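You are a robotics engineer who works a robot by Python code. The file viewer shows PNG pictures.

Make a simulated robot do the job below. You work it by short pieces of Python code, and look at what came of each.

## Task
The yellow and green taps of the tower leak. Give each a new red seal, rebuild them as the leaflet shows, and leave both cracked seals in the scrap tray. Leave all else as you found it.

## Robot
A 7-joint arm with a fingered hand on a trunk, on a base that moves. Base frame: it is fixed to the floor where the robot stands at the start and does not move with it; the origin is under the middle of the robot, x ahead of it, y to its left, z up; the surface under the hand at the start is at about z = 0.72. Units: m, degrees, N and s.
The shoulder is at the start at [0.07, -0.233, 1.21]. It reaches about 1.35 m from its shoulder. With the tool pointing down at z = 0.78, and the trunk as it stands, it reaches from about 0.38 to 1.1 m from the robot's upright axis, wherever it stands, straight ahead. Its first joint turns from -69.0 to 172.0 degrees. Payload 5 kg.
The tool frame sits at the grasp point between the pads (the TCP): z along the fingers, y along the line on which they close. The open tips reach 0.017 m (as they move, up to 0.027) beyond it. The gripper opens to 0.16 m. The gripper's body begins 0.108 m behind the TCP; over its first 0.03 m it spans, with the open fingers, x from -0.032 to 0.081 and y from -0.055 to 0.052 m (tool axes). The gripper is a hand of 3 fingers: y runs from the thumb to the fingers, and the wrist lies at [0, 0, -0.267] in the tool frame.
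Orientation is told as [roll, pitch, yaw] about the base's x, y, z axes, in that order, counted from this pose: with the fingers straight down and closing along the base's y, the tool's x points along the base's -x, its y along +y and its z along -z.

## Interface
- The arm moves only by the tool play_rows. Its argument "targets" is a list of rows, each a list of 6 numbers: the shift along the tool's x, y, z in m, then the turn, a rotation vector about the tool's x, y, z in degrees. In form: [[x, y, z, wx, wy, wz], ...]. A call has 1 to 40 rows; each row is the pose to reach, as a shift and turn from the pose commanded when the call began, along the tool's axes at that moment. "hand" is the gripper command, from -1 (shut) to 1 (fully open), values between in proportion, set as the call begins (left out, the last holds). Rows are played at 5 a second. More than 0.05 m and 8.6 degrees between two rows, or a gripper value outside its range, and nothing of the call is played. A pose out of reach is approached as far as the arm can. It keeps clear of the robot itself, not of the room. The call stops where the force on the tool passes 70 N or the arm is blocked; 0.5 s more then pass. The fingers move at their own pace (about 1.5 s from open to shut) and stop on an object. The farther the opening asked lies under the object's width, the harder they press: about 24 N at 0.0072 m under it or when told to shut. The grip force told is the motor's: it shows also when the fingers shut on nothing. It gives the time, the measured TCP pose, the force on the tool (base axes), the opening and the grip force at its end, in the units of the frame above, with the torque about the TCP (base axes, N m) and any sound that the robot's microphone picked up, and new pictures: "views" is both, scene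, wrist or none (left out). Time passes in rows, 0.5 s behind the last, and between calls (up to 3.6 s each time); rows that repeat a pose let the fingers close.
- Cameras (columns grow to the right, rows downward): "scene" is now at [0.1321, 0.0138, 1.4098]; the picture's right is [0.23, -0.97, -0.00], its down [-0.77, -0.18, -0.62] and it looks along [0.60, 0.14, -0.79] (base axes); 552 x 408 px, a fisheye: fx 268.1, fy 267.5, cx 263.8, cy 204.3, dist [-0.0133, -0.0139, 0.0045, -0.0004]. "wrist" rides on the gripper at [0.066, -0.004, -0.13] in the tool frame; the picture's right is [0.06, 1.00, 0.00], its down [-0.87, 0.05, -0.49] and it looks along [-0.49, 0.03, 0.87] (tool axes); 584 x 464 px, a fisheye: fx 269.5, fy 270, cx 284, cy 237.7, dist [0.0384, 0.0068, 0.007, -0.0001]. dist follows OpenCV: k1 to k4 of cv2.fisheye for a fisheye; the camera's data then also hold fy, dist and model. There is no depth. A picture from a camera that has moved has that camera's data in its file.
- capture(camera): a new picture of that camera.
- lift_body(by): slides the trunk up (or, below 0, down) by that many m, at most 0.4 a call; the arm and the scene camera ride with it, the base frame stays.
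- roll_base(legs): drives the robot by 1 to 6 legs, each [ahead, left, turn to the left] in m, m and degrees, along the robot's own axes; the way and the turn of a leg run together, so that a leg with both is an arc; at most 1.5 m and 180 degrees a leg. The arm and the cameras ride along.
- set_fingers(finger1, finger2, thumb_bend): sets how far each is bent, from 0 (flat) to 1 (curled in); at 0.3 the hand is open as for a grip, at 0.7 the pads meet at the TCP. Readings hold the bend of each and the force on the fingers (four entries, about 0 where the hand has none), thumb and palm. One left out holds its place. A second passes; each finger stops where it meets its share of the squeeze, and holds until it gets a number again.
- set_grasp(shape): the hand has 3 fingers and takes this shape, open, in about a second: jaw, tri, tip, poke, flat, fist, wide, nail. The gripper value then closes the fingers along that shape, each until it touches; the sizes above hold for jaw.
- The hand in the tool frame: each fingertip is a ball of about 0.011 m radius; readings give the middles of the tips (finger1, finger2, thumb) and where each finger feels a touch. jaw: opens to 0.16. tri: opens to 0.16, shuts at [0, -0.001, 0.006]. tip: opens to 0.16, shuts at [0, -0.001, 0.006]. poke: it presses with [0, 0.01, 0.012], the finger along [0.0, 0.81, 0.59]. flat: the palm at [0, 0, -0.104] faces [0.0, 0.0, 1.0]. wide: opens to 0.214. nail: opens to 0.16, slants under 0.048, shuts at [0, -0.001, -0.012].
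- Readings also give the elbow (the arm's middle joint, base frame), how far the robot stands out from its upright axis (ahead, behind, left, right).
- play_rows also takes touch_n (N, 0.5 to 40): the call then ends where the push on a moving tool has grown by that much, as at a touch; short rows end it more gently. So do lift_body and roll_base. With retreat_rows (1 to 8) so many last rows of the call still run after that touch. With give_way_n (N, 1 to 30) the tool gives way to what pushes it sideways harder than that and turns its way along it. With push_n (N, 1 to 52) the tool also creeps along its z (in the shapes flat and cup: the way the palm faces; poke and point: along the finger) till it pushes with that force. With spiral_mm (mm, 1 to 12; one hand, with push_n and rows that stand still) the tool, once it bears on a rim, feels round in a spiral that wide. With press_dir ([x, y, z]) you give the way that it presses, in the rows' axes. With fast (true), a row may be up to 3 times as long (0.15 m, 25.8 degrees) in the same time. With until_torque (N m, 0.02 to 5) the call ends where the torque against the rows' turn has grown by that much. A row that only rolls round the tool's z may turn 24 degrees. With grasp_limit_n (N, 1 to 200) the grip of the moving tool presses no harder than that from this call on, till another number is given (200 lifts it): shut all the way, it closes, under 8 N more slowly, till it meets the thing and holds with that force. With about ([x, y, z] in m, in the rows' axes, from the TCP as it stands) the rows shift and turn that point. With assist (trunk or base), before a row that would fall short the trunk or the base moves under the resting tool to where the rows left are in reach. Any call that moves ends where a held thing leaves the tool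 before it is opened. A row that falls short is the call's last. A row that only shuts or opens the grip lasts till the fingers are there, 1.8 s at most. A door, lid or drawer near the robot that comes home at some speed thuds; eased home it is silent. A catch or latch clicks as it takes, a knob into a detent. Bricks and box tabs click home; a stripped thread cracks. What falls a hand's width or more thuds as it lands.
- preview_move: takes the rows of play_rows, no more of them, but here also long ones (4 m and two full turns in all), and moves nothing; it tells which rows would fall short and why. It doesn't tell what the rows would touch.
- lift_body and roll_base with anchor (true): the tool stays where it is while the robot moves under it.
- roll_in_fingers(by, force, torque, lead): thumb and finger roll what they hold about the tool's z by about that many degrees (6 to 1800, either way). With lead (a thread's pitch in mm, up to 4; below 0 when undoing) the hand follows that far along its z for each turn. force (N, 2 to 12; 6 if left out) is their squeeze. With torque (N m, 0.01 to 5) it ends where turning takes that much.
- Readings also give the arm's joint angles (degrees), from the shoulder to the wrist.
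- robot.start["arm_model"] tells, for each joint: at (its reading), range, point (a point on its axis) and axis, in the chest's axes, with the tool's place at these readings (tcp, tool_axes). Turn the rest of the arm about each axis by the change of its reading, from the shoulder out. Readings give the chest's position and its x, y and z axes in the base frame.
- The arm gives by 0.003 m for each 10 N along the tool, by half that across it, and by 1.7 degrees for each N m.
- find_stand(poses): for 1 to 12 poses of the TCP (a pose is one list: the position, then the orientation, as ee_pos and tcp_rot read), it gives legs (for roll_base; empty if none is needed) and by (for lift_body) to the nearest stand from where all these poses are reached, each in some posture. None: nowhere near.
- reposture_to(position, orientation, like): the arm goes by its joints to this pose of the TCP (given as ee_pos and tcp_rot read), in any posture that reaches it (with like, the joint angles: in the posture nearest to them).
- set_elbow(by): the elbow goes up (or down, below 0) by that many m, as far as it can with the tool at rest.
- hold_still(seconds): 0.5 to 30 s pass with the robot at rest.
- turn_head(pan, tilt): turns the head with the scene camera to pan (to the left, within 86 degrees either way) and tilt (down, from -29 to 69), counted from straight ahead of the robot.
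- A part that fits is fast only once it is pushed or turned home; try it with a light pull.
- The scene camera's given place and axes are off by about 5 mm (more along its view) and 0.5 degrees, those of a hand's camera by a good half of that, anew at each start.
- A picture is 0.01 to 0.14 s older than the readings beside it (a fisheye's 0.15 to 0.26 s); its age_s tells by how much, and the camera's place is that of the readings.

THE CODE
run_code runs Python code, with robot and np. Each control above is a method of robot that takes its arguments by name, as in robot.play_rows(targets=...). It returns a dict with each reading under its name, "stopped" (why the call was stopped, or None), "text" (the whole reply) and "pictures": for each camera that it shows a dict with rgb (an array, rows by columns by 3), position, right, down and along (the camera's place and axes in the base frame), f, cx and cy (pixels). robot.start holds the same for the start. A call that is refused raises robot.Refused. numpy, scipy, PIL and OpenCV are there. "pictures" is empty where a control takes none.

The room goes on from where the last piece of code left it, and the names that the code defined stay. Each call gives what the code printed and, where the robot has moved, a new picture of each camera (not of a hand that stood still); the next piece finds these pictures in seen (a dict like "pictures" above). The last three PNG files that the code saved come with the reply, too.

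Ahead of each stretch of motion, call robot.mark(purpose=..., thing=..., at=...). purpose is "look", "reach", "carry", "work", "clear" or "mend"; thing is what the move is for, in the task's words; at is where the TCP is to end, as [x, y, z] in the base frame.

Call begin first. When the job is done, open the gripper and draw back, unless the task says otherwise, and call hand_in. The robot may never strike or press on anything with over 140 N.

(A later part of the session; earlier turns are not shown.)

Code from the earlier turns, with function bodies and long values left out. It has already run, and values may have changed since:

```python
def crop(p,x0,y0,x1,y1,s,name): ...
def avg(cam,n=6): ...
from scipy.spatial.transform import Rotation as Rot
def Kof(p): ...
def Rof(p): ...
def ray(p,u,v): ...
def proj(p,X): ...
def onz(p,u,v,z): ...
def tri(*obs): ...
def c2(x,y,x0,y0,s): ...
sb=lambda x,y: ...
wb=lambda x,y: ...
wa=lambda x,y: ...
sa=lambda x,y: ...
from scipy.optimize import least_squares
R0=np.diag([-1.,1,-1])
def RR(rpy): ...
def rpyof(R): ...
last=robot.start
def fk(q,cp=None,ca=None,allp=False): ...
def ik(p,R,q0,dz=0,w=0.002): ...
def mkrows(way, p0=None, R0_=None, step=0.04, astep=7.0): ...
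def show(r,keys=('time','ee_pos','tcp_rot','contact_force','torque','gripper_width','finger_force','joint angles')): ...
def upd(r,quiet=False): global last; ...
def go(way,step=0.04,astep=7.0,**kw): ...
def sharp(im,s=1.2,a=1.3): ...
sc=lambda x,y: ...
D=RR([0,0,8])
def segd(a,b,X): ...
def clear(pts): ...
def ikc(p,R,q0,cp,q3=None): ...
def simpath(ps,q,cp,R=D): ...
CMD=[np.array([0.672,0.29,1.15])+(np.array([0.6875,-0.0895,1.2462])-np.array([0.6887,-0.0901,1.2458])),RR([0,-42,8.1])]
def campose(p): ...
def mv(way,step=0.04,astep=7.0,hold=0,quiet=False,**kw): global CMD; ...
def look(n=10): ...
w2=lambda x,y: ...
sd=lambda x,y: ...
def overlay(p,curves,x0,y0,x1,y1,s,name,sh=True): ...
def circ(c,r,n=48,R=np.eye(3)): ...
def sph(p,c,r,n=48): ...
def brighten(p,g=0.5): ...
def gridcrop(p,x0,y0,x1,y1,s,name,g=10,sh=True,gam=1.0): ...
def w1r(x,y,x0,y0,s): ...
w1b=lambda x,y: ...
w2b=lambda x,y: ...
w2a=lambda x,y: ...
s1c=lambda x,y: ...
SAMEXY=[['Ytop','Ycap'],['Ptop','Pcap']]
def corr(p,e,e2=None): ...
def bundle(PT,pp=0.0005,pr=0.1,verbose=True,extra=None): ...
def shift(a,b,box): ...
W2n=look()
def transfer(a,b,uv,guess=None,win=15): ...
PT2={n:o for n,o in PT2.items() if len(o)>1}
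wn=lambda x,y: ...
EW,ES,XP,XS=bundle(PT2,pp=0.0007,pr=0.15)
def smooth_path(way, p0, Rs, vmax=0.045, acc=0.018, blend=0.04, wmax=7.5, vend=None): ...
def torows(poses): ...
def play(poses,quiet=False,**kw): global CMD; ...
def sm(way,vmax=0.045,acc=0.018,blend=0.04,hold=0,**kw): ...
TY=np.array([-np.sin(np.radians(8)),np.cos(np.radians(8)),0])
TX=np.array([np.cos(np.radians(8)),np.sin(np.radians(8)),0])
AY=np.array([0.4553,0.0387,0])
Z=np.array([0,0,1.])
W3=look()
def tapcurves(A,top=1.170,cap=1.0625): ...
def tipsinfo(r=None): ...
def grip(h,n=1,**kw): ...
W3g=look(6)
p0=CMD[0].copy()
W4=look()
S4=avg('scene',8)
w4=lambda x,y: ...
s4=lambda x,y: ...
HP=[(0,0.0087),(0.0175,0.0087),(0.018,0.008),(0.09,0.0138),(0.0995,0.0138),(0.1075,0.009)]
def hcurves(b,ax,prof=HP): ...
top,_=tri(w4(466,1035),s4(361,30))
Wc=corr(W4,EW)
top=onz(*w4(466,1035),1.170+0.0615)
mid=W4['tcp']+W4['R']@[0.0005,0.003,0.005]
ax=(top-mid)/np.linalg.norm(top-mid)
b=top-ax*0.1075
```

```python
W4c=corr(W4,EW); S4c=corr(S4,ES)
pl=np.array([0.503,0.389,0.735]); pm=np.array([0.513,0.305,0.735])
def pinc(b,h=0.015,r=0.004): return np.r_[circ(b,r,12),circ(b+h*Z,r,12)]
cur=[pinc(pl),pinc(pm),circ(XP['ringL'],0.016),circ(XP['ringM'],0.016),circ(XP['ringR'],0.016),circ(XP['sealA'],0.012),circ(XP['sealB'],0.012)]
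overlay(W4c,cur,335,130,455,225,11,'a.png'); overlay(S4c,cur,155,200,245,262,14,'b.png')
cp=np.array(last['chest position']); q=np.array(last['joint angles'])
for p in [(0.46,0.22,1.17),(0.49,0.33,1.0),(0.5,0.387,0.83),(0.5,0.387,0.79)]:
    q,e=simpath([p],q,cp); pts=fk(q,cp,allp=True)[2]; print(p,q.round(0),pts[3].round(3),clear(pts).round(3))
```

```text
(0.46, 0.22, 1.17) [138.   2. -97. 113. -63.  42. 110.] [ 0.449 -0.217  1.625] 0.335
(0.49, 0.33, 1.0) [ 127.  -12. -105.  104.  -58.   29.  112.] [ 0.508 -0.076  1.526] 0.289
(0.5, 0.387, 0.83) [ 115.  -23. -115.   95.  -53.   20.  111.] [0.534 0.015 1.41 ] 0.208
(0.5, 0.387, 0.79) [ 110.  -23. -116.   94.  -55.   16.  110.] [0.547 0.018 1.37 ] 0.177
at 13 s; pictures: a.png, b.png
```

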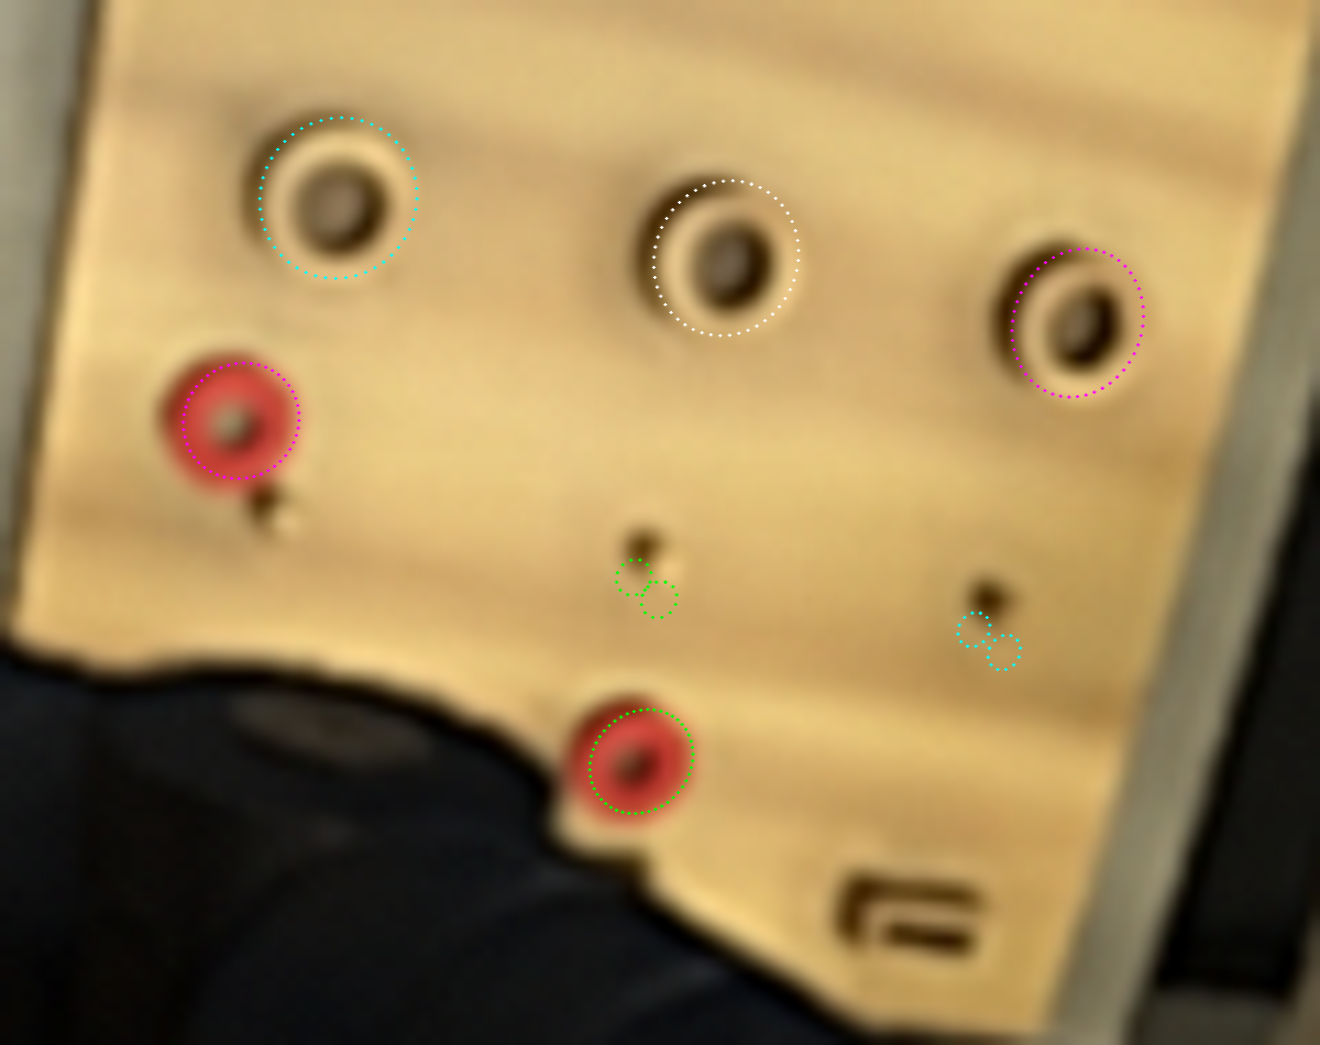

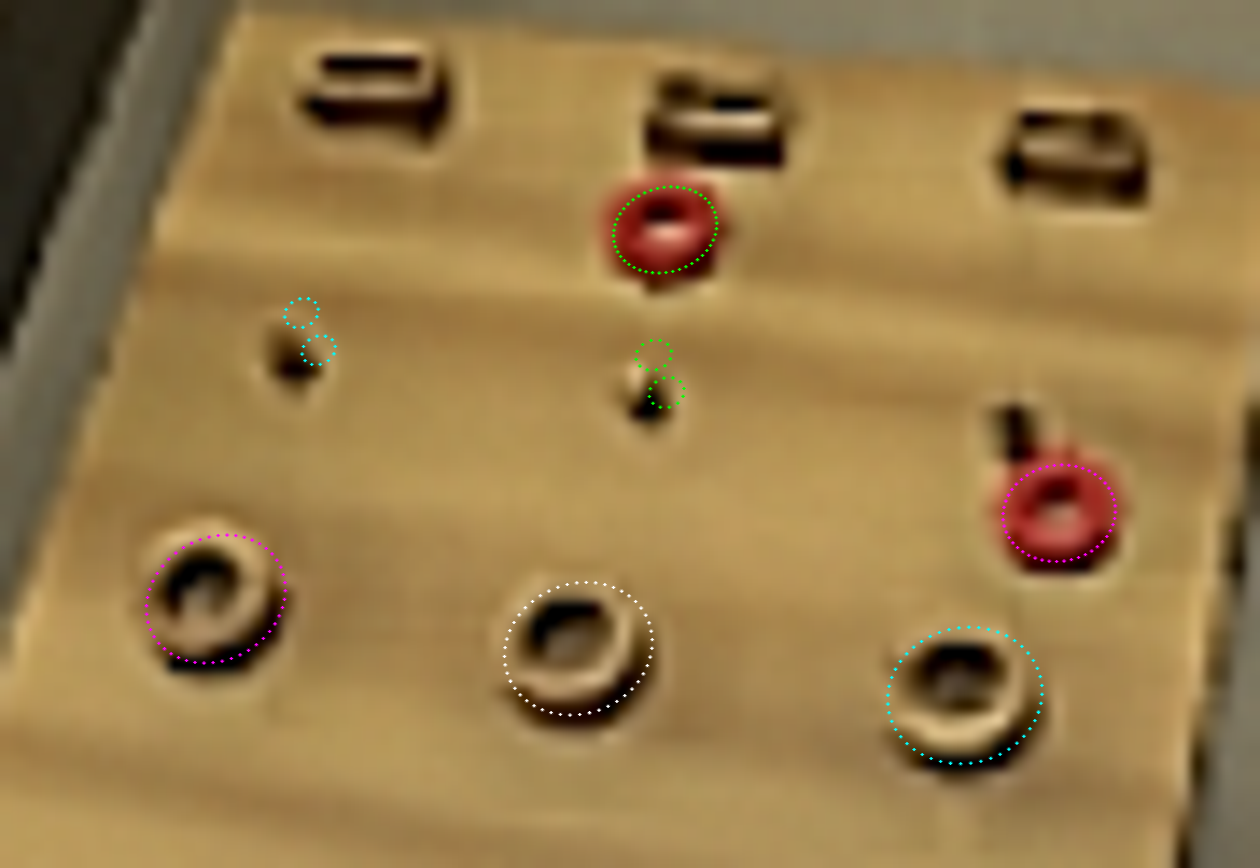

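```python
def RT(rx=0,ry=0,yaw=8):  # tilt about the tower's axes
    return Rot.from_euler('z',yaw,degrees=True).as_matrix()@Rot.from_euler('xy',[rx,ry],degrees=True).as_matrix()@R0
PINL=np.array([0.498,0.392,0.735])
Rh=RT(2,0); tgt=PINL-0.004*TY; tgt[2]=0.828
robot.mark(purpose='carry',thing='yellow handle',at=[tgt[0],tgt[1],0.792])
r=sm([(np.array([0.46,0.22,1.17]),D,0.08),(np.array([0.496,0.385,0.93]),Rh,0.06),(tgt,Rh)],hold=1); tipsinfo()
W5=look(); W5['kind']='w'; S5=avg('scene',8); S5['kind']='s'
gridcrop(W5,200,90,380,310,5.5,'a.png'); gridcrop(S5,130,140,260,270,8,'b.png')
```

```text
stopped: None time=17.2 | ee_pos=[0.4972, 0.3859, 0.8296] | tcp_rot=[1.7, 0.1, 8.1] | contact_force=[0.8, 0.8, -0.7] | torque=[-0.02, 0.01, 0.01] | gripper_width=0.0122 | finger_force=19.8 | joint angles=[112.6, -20.6, -112.1, 97.0, -55.8, 16.6, 110.8]
   >> touch: [[0.0098, 0.011, 0.0056], [-0.0096, 0.0094, 0.0046], [0.0016, -0.0079, 0.0044]]
   >> joints allow a turn about the tool's z of: [70.0, -280.0]
   cmd [0.4986 0.388  0.828 ] elbow [0.5502, -0.0006, 1.3941] rows 17
tips [[0.0149, 0.0167, 0.0053], [-0.0161, 0.0157, 0.0059], [-0.001, -0.0171, 0.0043]] forces [9.6, 9.6, 0.0, 0.0, 17.3, 0.1] bend [0.67, 0.68, 0.67] | centre(tool,mm) [-0.2  3.2] R 20.3
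cam-tcp [0.4979 0.3858 0.8288] [1.77 0.03 8.06]
at 17 s; pictures: scene, wrist, a.png, b.png
```

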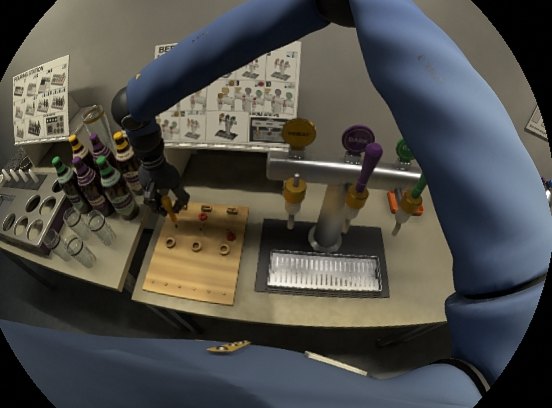

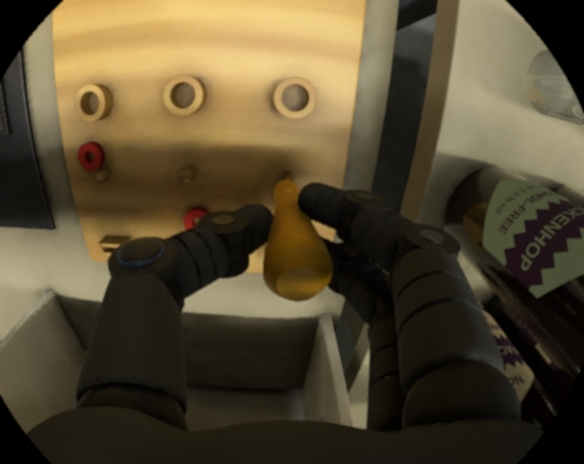

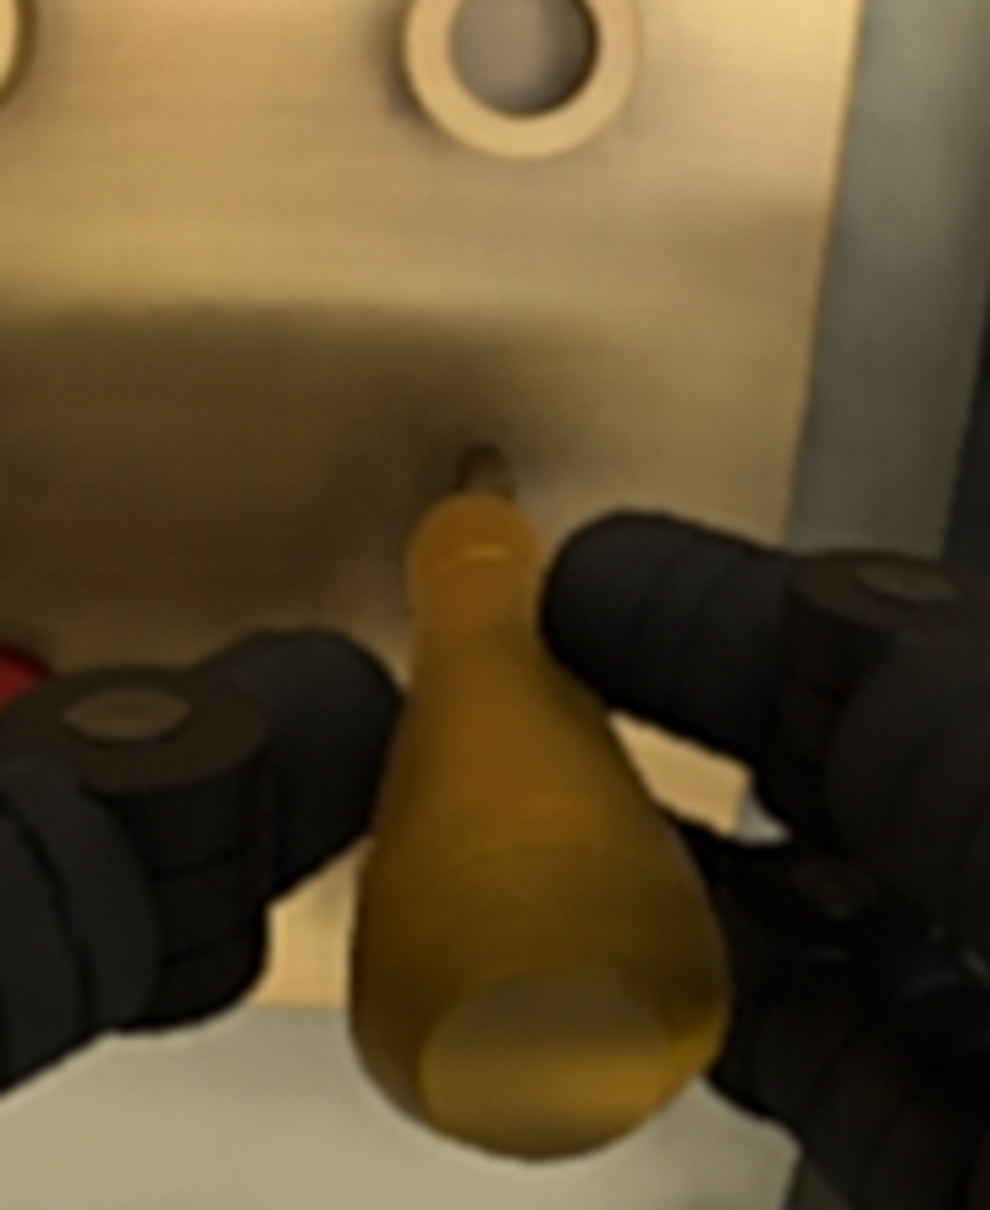

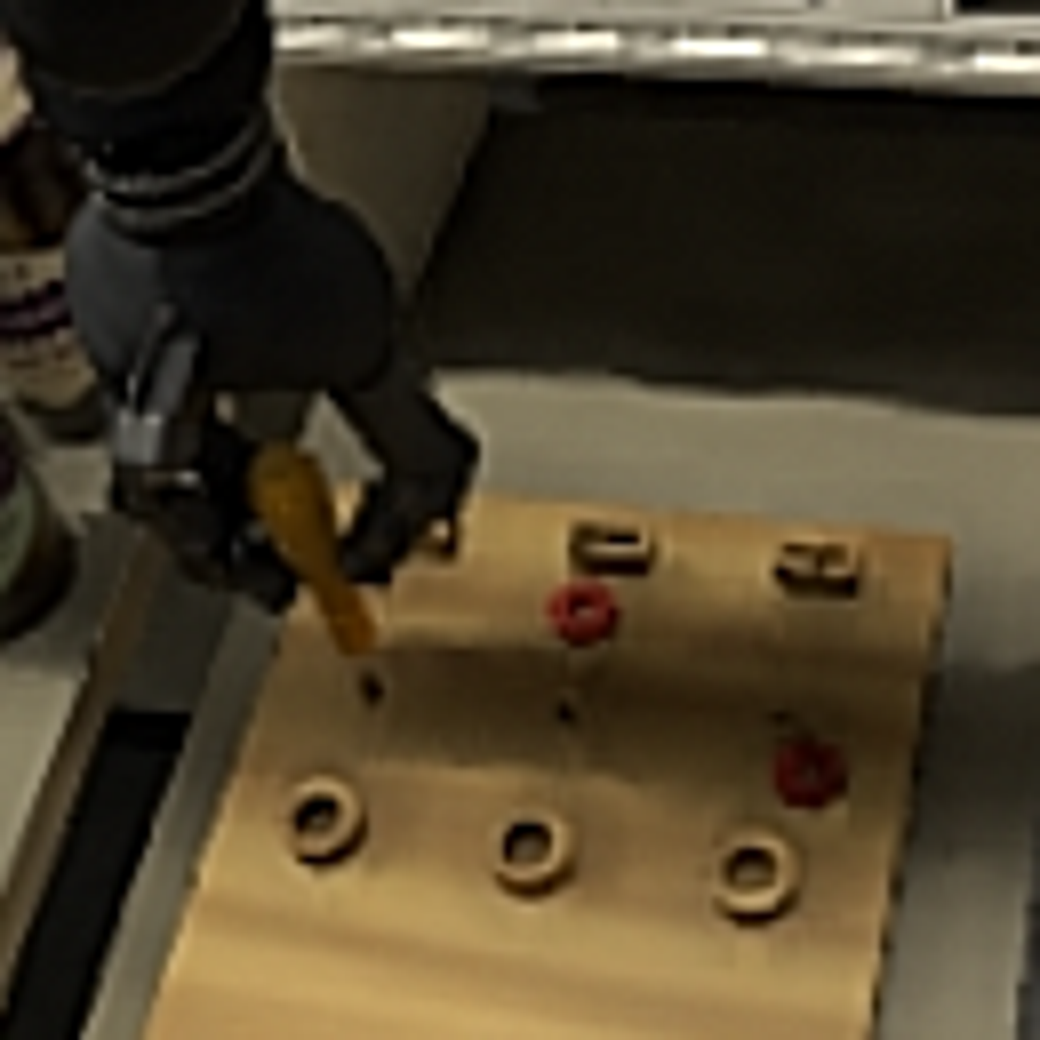

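```python
W5=look(24); W5['kind']='w'
gridcrop(W5,55,60,225,275,6,'a.png',gam=0.75); gridcrop(W5,245,65,335,215,8,'b.png',gam=0.7)
```

```text
cam-tcp [0.4979 0.3858 0.8288] [1.77 0.03 8.06]
at 17 s; pictures: a.png, b.png
```

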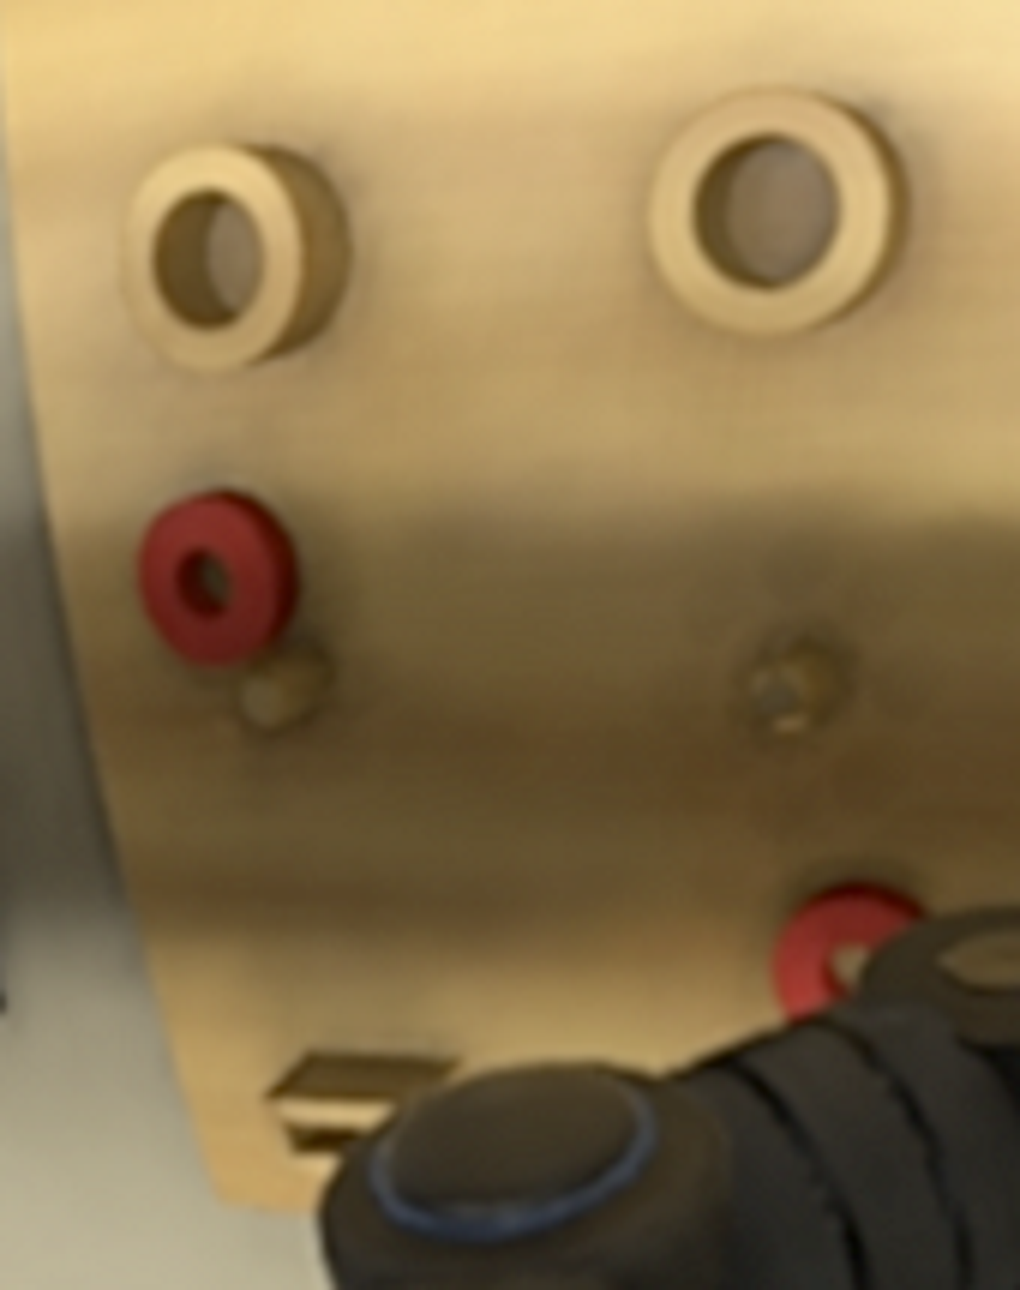

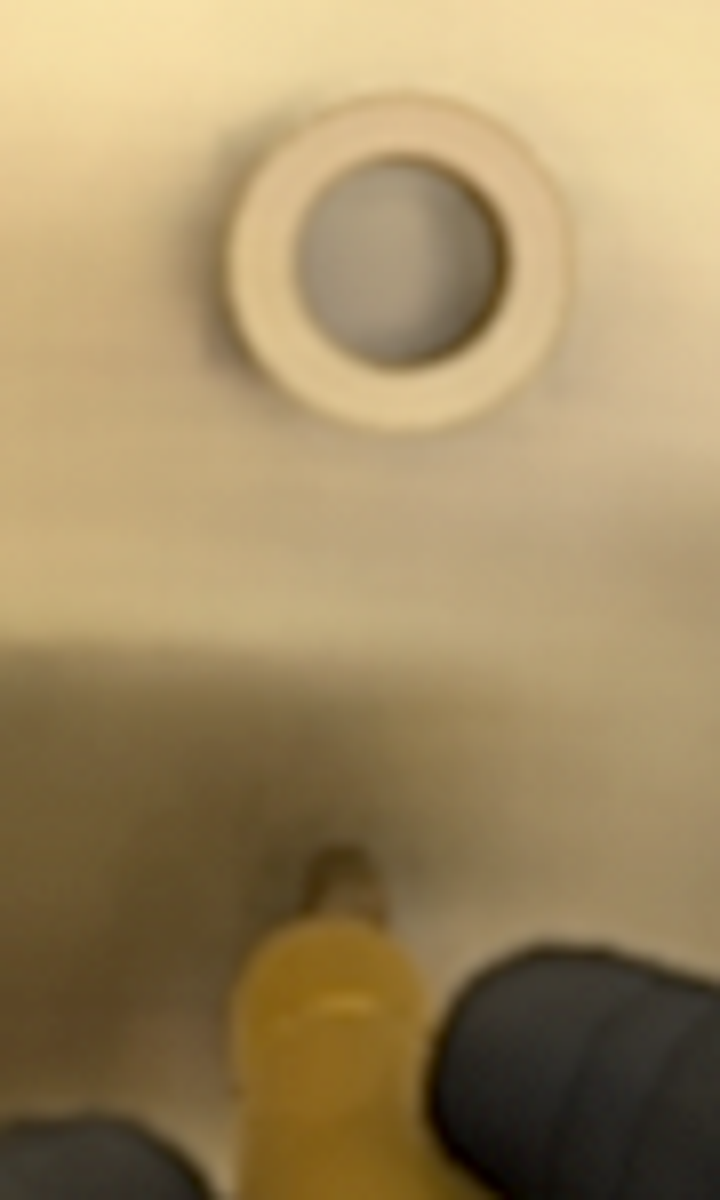

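```python
w5a=lambda x,y:(W5,*c2(x,y,55,60,6)); w5b=lambda x,y:(W5,*c2(x,y,245,65,8)); w4g=lambda x,y:(W4,*c2(x,y,335,130,11)); s4g=lambda x,y:(S4,*c2(x,y,155,200,14))
PT3={n:list(o) for n,o in PT2.items()}
PT3['ringR']=[w5a(209,258),w4g(341,208),s4g(958,678)]; PT3['ringM']=[w5a(767,212),w4g(733,266),s4g(567,632)]; PT3['ringL']=[w5b(400,262),w4g(1086,327),s4g(203,585)]
PT3['sealB']=[w5a(205,580),w4g(238,428),s4g(1059,503)]
PT3['sealA']=[w4g(640,767),s4g(664,222),wb(1134,333)]
PT3['bBR'].append(w5a(222,1200))
for Wk in (W3,W4):
    for n in ['bFR','bFL','mFR','mFL','tFL','p9','g9','p10','g10','Pcap','Gcap']:
        o=[x for x in PT2[n] if x[0] is W2n][0]; gs=proj(corr(Wk,EW),XP[n])
        if Wk is W3 and n in('Pcap','Gcap','p9','g9','p10','g10'): continue
        q_,e=transfer(W2n,Wk,(o[1],o[2]),gs,win=11)
        print(n,(q_-gs).round(1),round(e,1),end='; ')
        if e<7 and np.abs(q_-gs).max()<2: PT3[n].append((Wk,*q_))
PT3['Ytop'].append((W3,*c2(757,641,100,120,4)))
PT3['stemY']=[(W4,*c2(396,401,220,110,6)),(S4,*c2(321,594,255,100,8))]
SAMEXY.append(['stemY','Ycap'])
print()
EW,ES,XP,XS=bundle(PT3,pp=0.0007,pr=0.15)
for n in XP:
    if n[0] not in 'lpg': print(n,XP[n],(XS[n]*1000).round(1))
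```

```text
bFR [-0.5  0.2] 5.0; bFL [-1.   0.8] 1.9; mFR [ 0.1 -1.6] 16.3; mFL [-0.8  1. ] 6.7; tFL [-0.8  1. ] 3.5; bFR [-0.5  0. ] 1.5; bFL [-0.5  0.3] 1.7; mFR [-0.3 -0.3] 1.6; mFL [-0.4  0.1] 1.3; tFL [-0.5  0.1] 4.5; p9 [-0.8 -0.2] 1.4; g9 [-0.5 -0.4] 2.3; p10 [-0.5 -0.7] 1.5; g10 [-0.4 -0.3] 1.9; Pcap [-0.   0.7] 5.1; Gcap [-0.2  0.2] 6.1; 
wrist [-0.2706 -0.6055  2.8251] [-0.0725  0.0169 -0.0545] sd [2.584  1.669  1.6613] [0.174  0.1388 0.1488]
scene [ -0.6091  -0.5925 -10.2321] [ 0.0424 -0.1488 -0.2318]
w 13 rms 0.14 [0.  0.  0.1] [-0.03  0.    0.02]
w 14 rms 0.2 [-0.3 -0.2  0.3] [-0.01 -0.1   0.01]
s 16 rms 0.27 [-0.1 -0.   0. ] [-0.   -0.    0.04]
w 27 rms 0.25 [0.2 0.2 0.3] [-0.02 -0.02 -0.02]
w 17 rms 0.12 [ 0.1 -0.4 -0.3] [-0.05  0.03  0.01]
s 15 rms 0.27 [ 0.1  0.  -0.1] [ 0.05 -0.01 -0.02]
w 5 rms 0.17 [-0.   0.3 -0.3] [ 0.08  0.1  -0.03]
w 5 rms 0.04 [-0.  -0.1 -0.1] [ 0.02 -0.01 -0.  ]
s 6 rms 0.06 [-0.  0. -0.] [-0.04 -0.   -0.04]
r9 [0.7677 0.1808 1.0956] [2.3 2.9 2.2]
b8 [0.7575 0.2603 1.0955] [2.2 2.9 2.1]
bFR [0.3033 0.1449 0.7324] [2.4 2.9 2.8]
bFL [0.2689 0.4096 0.7322] [2.4 3.4 2.8]
bBR [0.6268 0.1888 0.7322] [2.4 3.1 2.5]
bBL [0.5916 0.4546 0.7327] [2.7 3.7 2.8]
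mFR [ 0.4097 -0.282   0.7271] [2.7 3.5 3.5]
mFL [0.3593 0.1018 0.7269] [2.4 3.  3.5]
mBL [0.5991 0.1321 0.7271] [2.5 3.1 3.4]
mBR [ 0.6496 -0.2511  0.727 ] [3.  3.4 3.4]
tFL [0.2284 0.4368 0.721 ] [2.6 4.5 5.1]
sealB [0.5027 0.2092 0.7408] [2.2 3.  2.4]
sealA [0.5517 0.3198 0.7407] [2.4 3.2 2.7]
ringR [0.454  0.2149 0.7463] [2.2 3.  2.3]
ringM [0.443  0.2989 0.7464] [2.1 2.9 2.5]
ringL [0.4316 0.3826 0.7464] [2.1 2.9 2.6]
Ycap [0.456  0.0388 1.06  ] [2.  2.7 2.8]
Pcap [ 0.4725 -0.0794  1.06  ] [2.1 2.9 2.8]
Ptop [ 0.4722 -0.0794  1.1679] [2.  2.9 2.3]
Gtop [ 0.4863 -0.1969  1.1689] [2.2 3.5 2.3]
Ytop [0.4557 0.0387 1.168 ] [2.  2.6 2.3]
Gcap [ 0.487  -0.1971  1.0601] [2.2 3.4 2.8]
stemY [0.4563 0.039  1.0863] [2.  2.7 3.1]
at 17 s; pictures: none, as the robot has not moved
```

```python
ZB=0.7323; W5c=corr(W5,EW)
f5a=lambda x,y,z:onz(W5c,*c2(x,y,55,60,6),z); f5b=lambda x,y,z:onz(W5c,*c2(x,y,245,65,8),z)
rl,rm,rr=f5b(400,262,.7464),f5a(767,212,.7464),f5a(209,258,.7464); print(rl,rm,rr)
for h in (0.012,0.015,0.018):
    a,b=f5a(773,693,ZB+h),f5a(263,703,ZB+h); print(h,a-rm,b-rr)
print('pinL base',f5b(345,882,ZB),f5b(345,882,ZB)-rl)
HP=[(0,0.0085),(0.019,0.0085),(0.0835,0.0138),(0.093,0.0138),(0.101,0.009)]
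def tool2w(W,v): return W['tcp']+W['R']@np.array(v)
def w2tool(W,X): return W['R'].T@(np.array(X)-W['tcp'])
W3gc=corr(W3g,EW); ytop=onz(W3gc,*c2(495,917,220,150,7),1.168); print('top at grasp',ytop,w2tool(W3g,ytop))
# held handle now: top from the picture, lower end from the ferrule's front edge
top5=onz(W5c,*c2(545,1065,200,90,5.5),W5['tcp'][2]+0.0455); print('top',top5)
zb=top5[2]-0.101
e=f5b(331,919,zb); print('front edge',e); b5=e+0.0085*TX; print('bottom',b5,w2tool(W5,b5),'tilt',np.degrees(((top5-b5)@TX)/0.101),np.degrees(((top5-b5)@TY)/0.101))
pl=f5b(345,882,ZB)
overlay(W5c,hcurves(b5,top5-b5,HP)+[np.r_[circ(pl,0.004,16),circ(pl+0.015*Z,0.004,16)]],240,155,350,310,7,'a.png')
overlay(corr(S5,ES),hcurves(b5,top5-b5,HP)+[np.r_[circ(pl,0.004,16),circ(pl+0.015*Z,0.004,16)]],150,185,200,240,18,'b.png')
```

```text
[0.4318 0.3827 0.7464] [0.4431 0.299  0.7464] [0.4541 0.2151 0.7464]
0.012 [ 0.0647  0.0063 -0.0021] [ 0.0659  0.0064 -0.0021]
0.015 [0.0637 0.0072 0.0009] [0.0647 0.0085 0.0009]
0.018 [0.0626 0.0081 0.0039] [0.0635 0.0106 0.0039]
pinL base [0.4962 0.3918 0.7323] [ 0.0644  0.0091 -0.0141]
top at grasp [0.4556 0.0389 1.168 ] [ 0.0002  0.0025 -0.0454]
top [0.4982 0.3903 0.8743]
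front edge [0.4885 0.3871 0.7733]
bottom [0.4969 0.3882 0.7733] [0.0006 0.0008 0.0556] tilt 0.8911202953881032 1.0574585455738186
at 17 s; pictures: a.png, b.png
```

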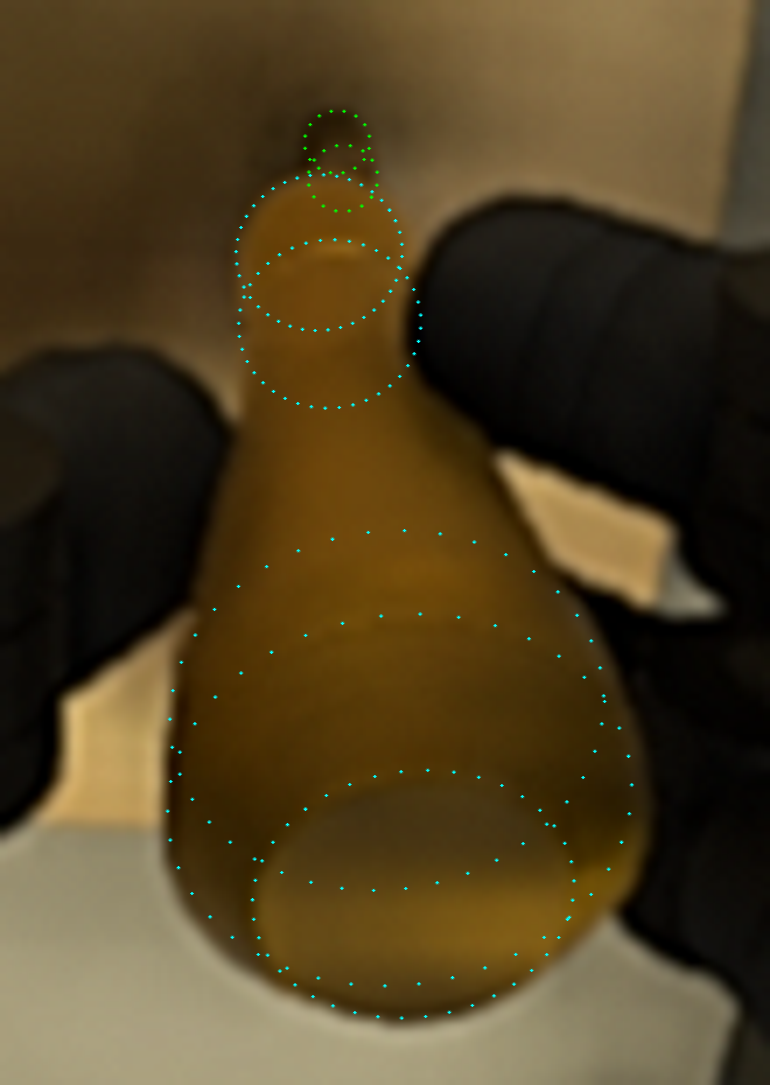

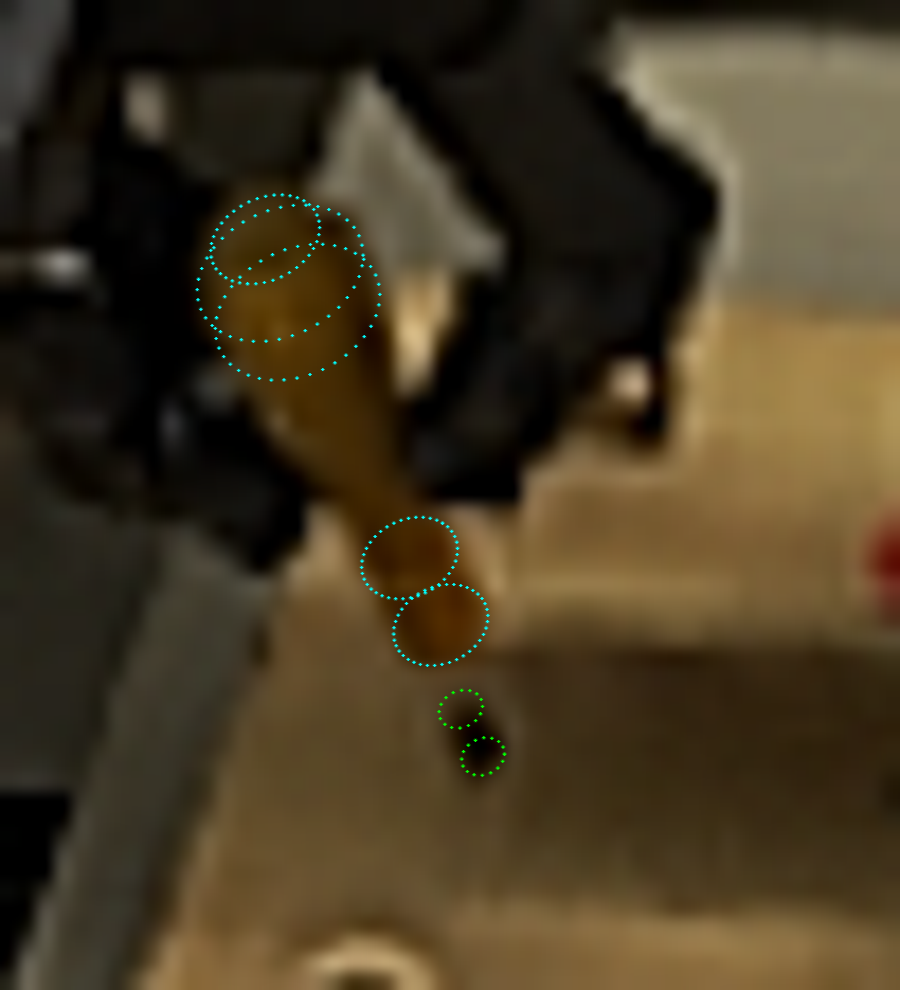

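```python
def down(p_xy,zs,R=None,**kw):
    R=CMD[1] if R is None else R
    return play([(np.array([p_xy[0],p_xy[1],z]),R) for z in zs],**kw)
c=CMD[0]+np.array([-0.0009,0.0029,0]); z0=CMD[0][2]
robot.mark(purpose='carry',thing='yellow handle',at=[c[0],c[1],z0-0.041])
r=down(c,z0-np.array([4,9,14,19,23,27,31,35,38,40,42,44,46])/1000,touch_n=3); tipsinfo()
W6=look(8); gridcrop(W6,200,110,380,320,5,'a.png',gam=0.7)
```

```text
stopped: stopped in row 7: the force on the tool changed by as much as was asked; the commanded pose now lies on the row's line, as far along as the tool got time=19.0 | ee_pos=[0.4968, 0.3916, 0.8058] | tcp_rot=[1.7, 0.1, 8.1] | contact_force=[-0.7, 0.0, 0.3] | torque=[0.04, -0.01, 0.01] | gripper_width=0.0124 | finger_force=20.1 | joint angles=[108.8, -20.9, -111.6, 95.5, -58.4, 14.1, 109.2]
   >> touch: [[0.0102, 0.0103, 0.0051], [-0.0084, 0.0101, 0.0055], [0.0006, -0.0084, 0.0035]]
   >> joints allow a turn about the tool's z of: [70.0, -280.0]
   >> stopped in row 7: the force on the tool changed by as much as was asked; the commanded pose now lies on the row's line, as far along as the tool got
   cmd [0.4968 0.3916 0.8058] elbow [0.5597, -0.0, 1.3591] rows 13
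tips [[0.0149, 0.0167, 0.0053], [-0.0161, 0.0157, 0.0059], [-0.0002, -0.0162, 0.0035]] forces [11.1, 10.9, 0.0, 0.0, 19.4, 0.0] bend [0.67, 0.68, 0.67] | centre(tool,mm) [-0.2  3.7] R 19.9
cam-tcp [0.4969 0.3918 0.8059] [ 1.78 -0.03  8.  ]
at 19 s; pictures: scene, wrist, a.png
```

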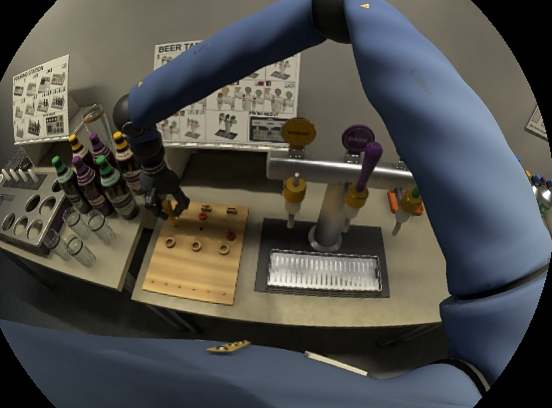

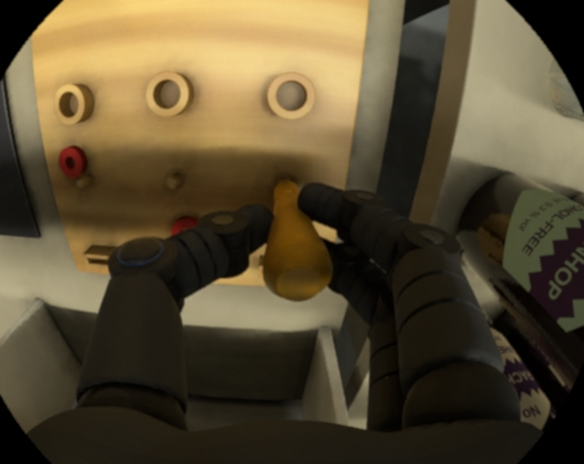

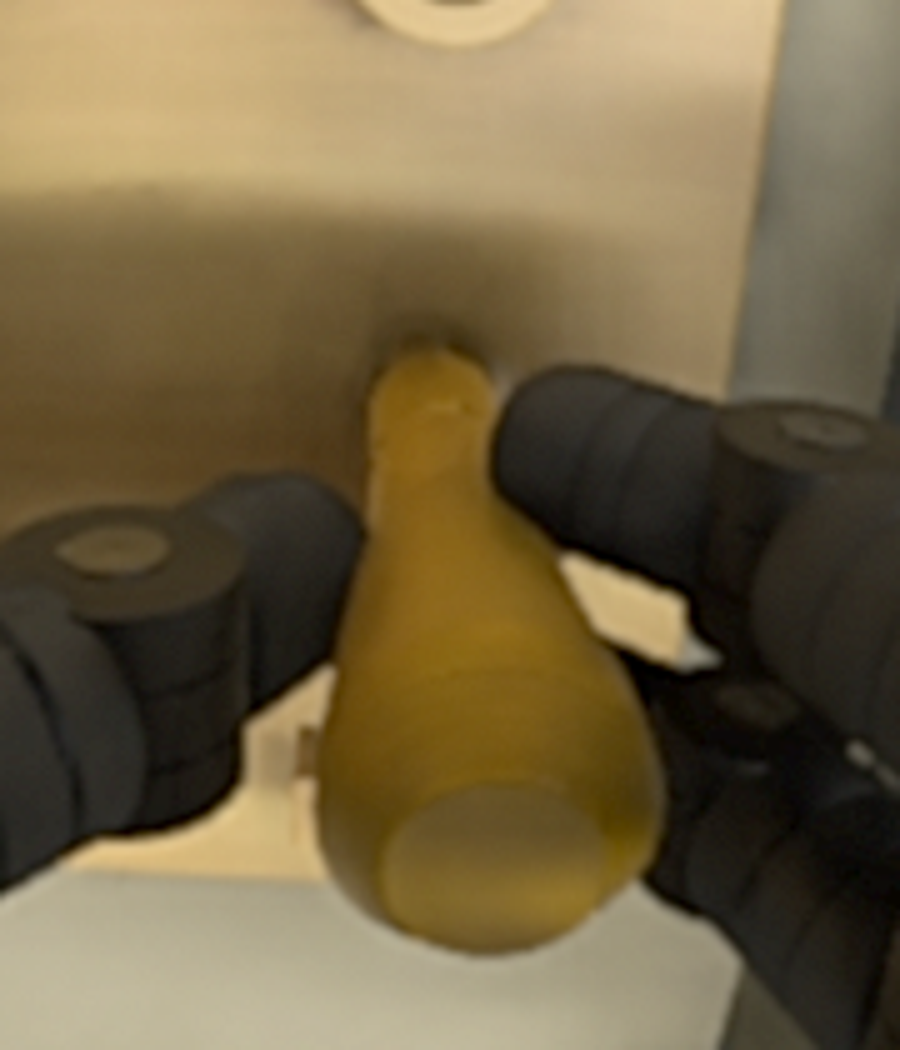

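```python
def fitcirc(p,c,r,sign=0,rng=3.0,chan=None,arc=None,fitr=True,n=72,it=3,ret=False):
    # fit a horizontal circle (at height c[2]) to the strongest radial edge
    img=p['rgb'].astype(np.float32); g=img.mean(2) if chan is None else img@np.array(chan,np.float32)
    from scipy.ndimage import map_coordinates,gaussian_filter
    g=gaussian_filter(g,0.5); c=np.array(c,float)
    a=np.linspace(0,2*np.pi,n,endpoint=False) if arc is None else np.radians(np.concatenate([np.linspace(x,y,max(3,int((y-x)/5))) for x,y in arc]))
    U=np.stack([np.cos(a),np.sin(a),0*a],1)
    for k in range(it):
        t=np.linspace(-rng,rng,41)/1000; X=c+(r+t)[None,:,None]*U[:,None,:]; uv=proj(p,X)
        I=map_coordinates(g,[uv[...,1],uv[...,0]],order=3,mode='nearest'); dI=np.gradient(I,axis=1); s=np.abs(dI) if sign==0 else sign*dI
        j=s[:,1:-1].argmax(1)+1; ii=np.arange(len(a)); y0,y1,y2=s[ii,j-1],s[ii,j],s[ii,j+1]; off=np.clip(0.5*(y0-y2)/(y0-2*y1+y2-1e-9),-1,1)
        rr=r+t[j]+off*(t[1]-t[0]); E=c+rr[:,None]*U; w=np.sqrt(np.clip(y1/np.median(np.abs(y1)),0,1.3))
        f=lambda x:w*(np.linalg.norm(E[:,:2]-x[:2],axis=1)-(x[2] if fitr else r))*1000
        sol=least_squares(f,[c[0],c[1],r],loss='cauchy',f_scale=0.25,x_scale=0.001); c[:2]=sol.x[:2]; r=sol.x[2] if fitr else r; rng=max(rng*0.7,1.2)
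    return (c,r,np.median(np.abs(sol.fun)),E) if ret else (c,r,np.median(np.abs(sol.fun)))
W6c=corr(W6,EW)
for Wk in (W5c,W6c):
    for n in ('ringL','ringM'): print(n,fitcirc(Wk,XP[n],0.01,sign=1))
b6=tool2w(W6,[0.0006,0.0012,0.0556]); print(b6)
r6=fitcirc(W6c,XP['ringL'],0.01,sign=1)[0]; pl6=r6+[0.0641,0.0087,ZB-0.7464]; print('pin',pl6,'need',pl6-b6)
overlay(W6c,[circ(b6,0.0085),np.r_[circ(pl6,0.004,16),circ(pl6+0.017*Z,0.004,16)]],250,160,330,230,12,'a.png')
```

```text
ringL (array([0.4318, 0.3827, 0.7464]), np.float64(0.01027638950786484), np.float64(0.039024367620627845))
ringM (array([0.4431, 0.2988, 0.7464]), np.float64(0.010000801371733273), np.float64(0.05321037202588256))
ringL (array([0.4304, 0.3847, 0.7464]), np.float64(0.010236242683822902), np.float64(0.03601228022869485))
ringM (array([0.4415, 0.3009, 0.7464]), np.float64(0.010013549395055436), np.float64(0.03229394522064204))
[0.4959 0.3947 0.7504]
pin [0.4945 0.3934 0.7323] need [-0.0015 -0.0013 -0.0181]
at 19 s; pictures: a.png
```

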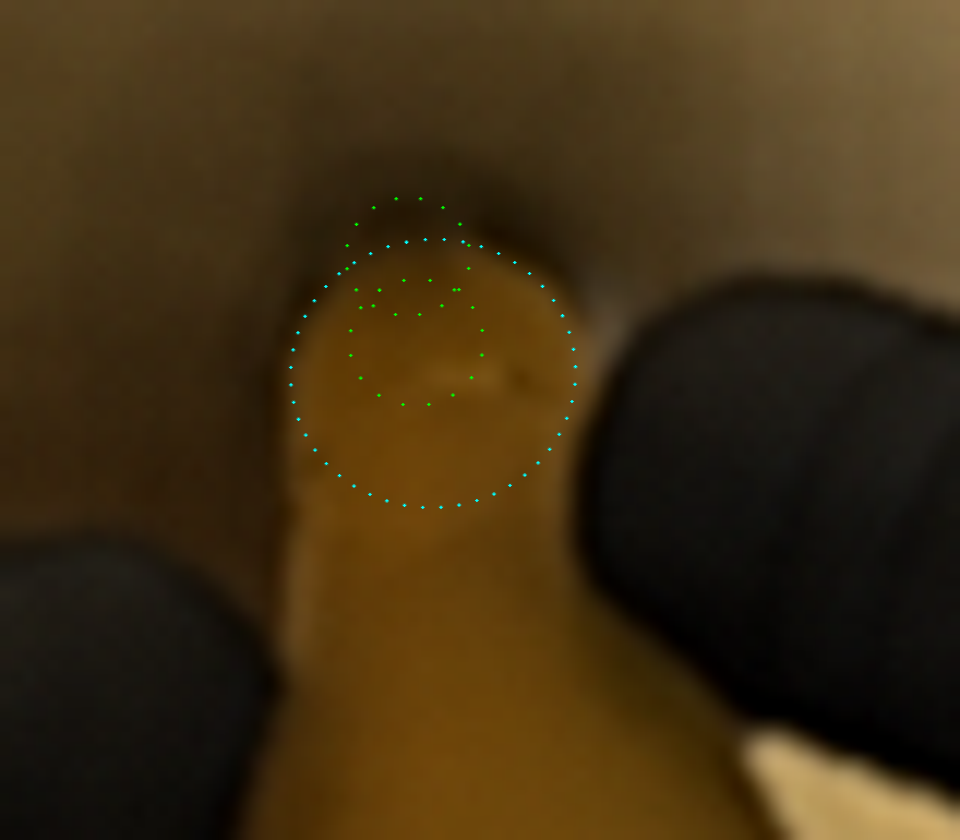

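```python
CMD[0]=np.array([c[0],c[1],0.8055])
def play(poses,quiet=False,**kw):
    global CMD
    pts=[CMD[0]]+[np.array(p,float) for p,_ in poses]; Rs=[CMD[1]]+[R for _,R in poses]
    r=upd(robot.play_rows(targets=torows(poses),**kw),quiet); e=np.array(r['ee_pos'])
    if 'give_way_n' in kw or 'spiral_mm' in kw: CMD=[e,RR(r['tcp_rot']) if 'give_way_n' in kw else Rs[-1]]
    elif 'push_n' in kw: CMD=[np.array([pts[-1][0],pts[-1][1],e[2]-max(0,r['contact_force'][2])*0.0003]),Rs[-1]]
    elif r['stopped']:
        best=None
        for i in range(len(poses)):
            a,b=pts[i],pts[i+1]; t=np.clip((e-a)@(b-a)/max((b-a)@(b-a),1e-12),0,1); x=a+t*(b-a); d=np.linalg.norm(x-e)
            if best is None or d<best[0]: best=(d,x,Rs[i+1])
        CMD=[best[1],best[2]]
    else: CMD=[pts[-1],Rs[-1]]
    if not quiet: print('   cmd',CMD[0],'elbow',r['elbow'],'rows',len(poses))
    return r
c=CMD[0]+np.array([-0.0016,-0.0015,0]); z0=CMD[0][2]
r=down(c,z0-np.array([-1.5,-1,1,4,7,10,13,16,18,20,22])/1000,touch_n=3); tipsinfo()
W7=look(8); W7c=corr(W7,EW)
def pincheck(W,v,ring='ringL',name='a.png'):
    Wc=corr(W,EW); b=tool2w(W,v); rc=fitcirc(Wc,XP[ring],0.01,sign=1)[0]; pl=rc+[0.0641,0.0087,ZB-0.7464]; print('bottom',b,'pin',pl,'need',pl-b)
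    overlay(Wc,[circ(b,0.0085),np.r_[circ(pl,0.004,16),circ(pl+0.017*Z,0.004,16)]],230,150,350,310,6,name); return pl-b
pincheck(W7,[0.0006,0.0012,0.0556])
```

```text
stopped: stopped in row 10: the force on the tool changed by as much as was asked; the commanded pose now lies on the row's line, as far along as the tool got time=21.4 | ee_pos=[0.4953, 0.3893, 0.7908] | tcp_rot=[1.7, 0.1, 8.1] | contact_force=[0.4, 0.4, 0.7] | torque=[-0.01, 0.03, -0.01] | gripper_width=0.0124 | finger_force=20.4 | joint angles=[107.6, -21.1, -112.3, 95.5, -58.2, 12.9, 109.2]
   >> touch: [[0.0097, 0.0108, 0.0048], [-0.0094, 0.0098, 0.0045], [0.0011, -0.0083, 0.004]]
   >> joints allow a turn about the tool's z of: [70.0, -280.0]
   >> stopped in row 10: the force on the tool changed by as much as was asked; the commanded pose now lies on the row's line, as far along as the tool got
   cmd [0.4961 0.3894 0.7908] elbow [0.5603, 0.0017, 1.3497] rows 11
tips [[0.0149, 0.0167, 0.0053], [-0.0161, 0.0157, 0.0059], [-0.0002, -0.0162, 0.0035]] forces [11.3, 11.0, 0.0, 0.0, 19.4, 0.1] bend [0.67, 0.68, 0.67] | centre(tool,mm) [-0.2  3.7] R 19.9
cam-tcp [0.4954 0.39   0.79  ] [ 1.79 -0.02  8.1 ]
bottom [0.4944 0.3928 0.7345] pin [0.4959 0.3928 0.7323] need [ 0.0015  0.     -0.0022]
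at 21 s; pictures: scene, wrist, a.png
```

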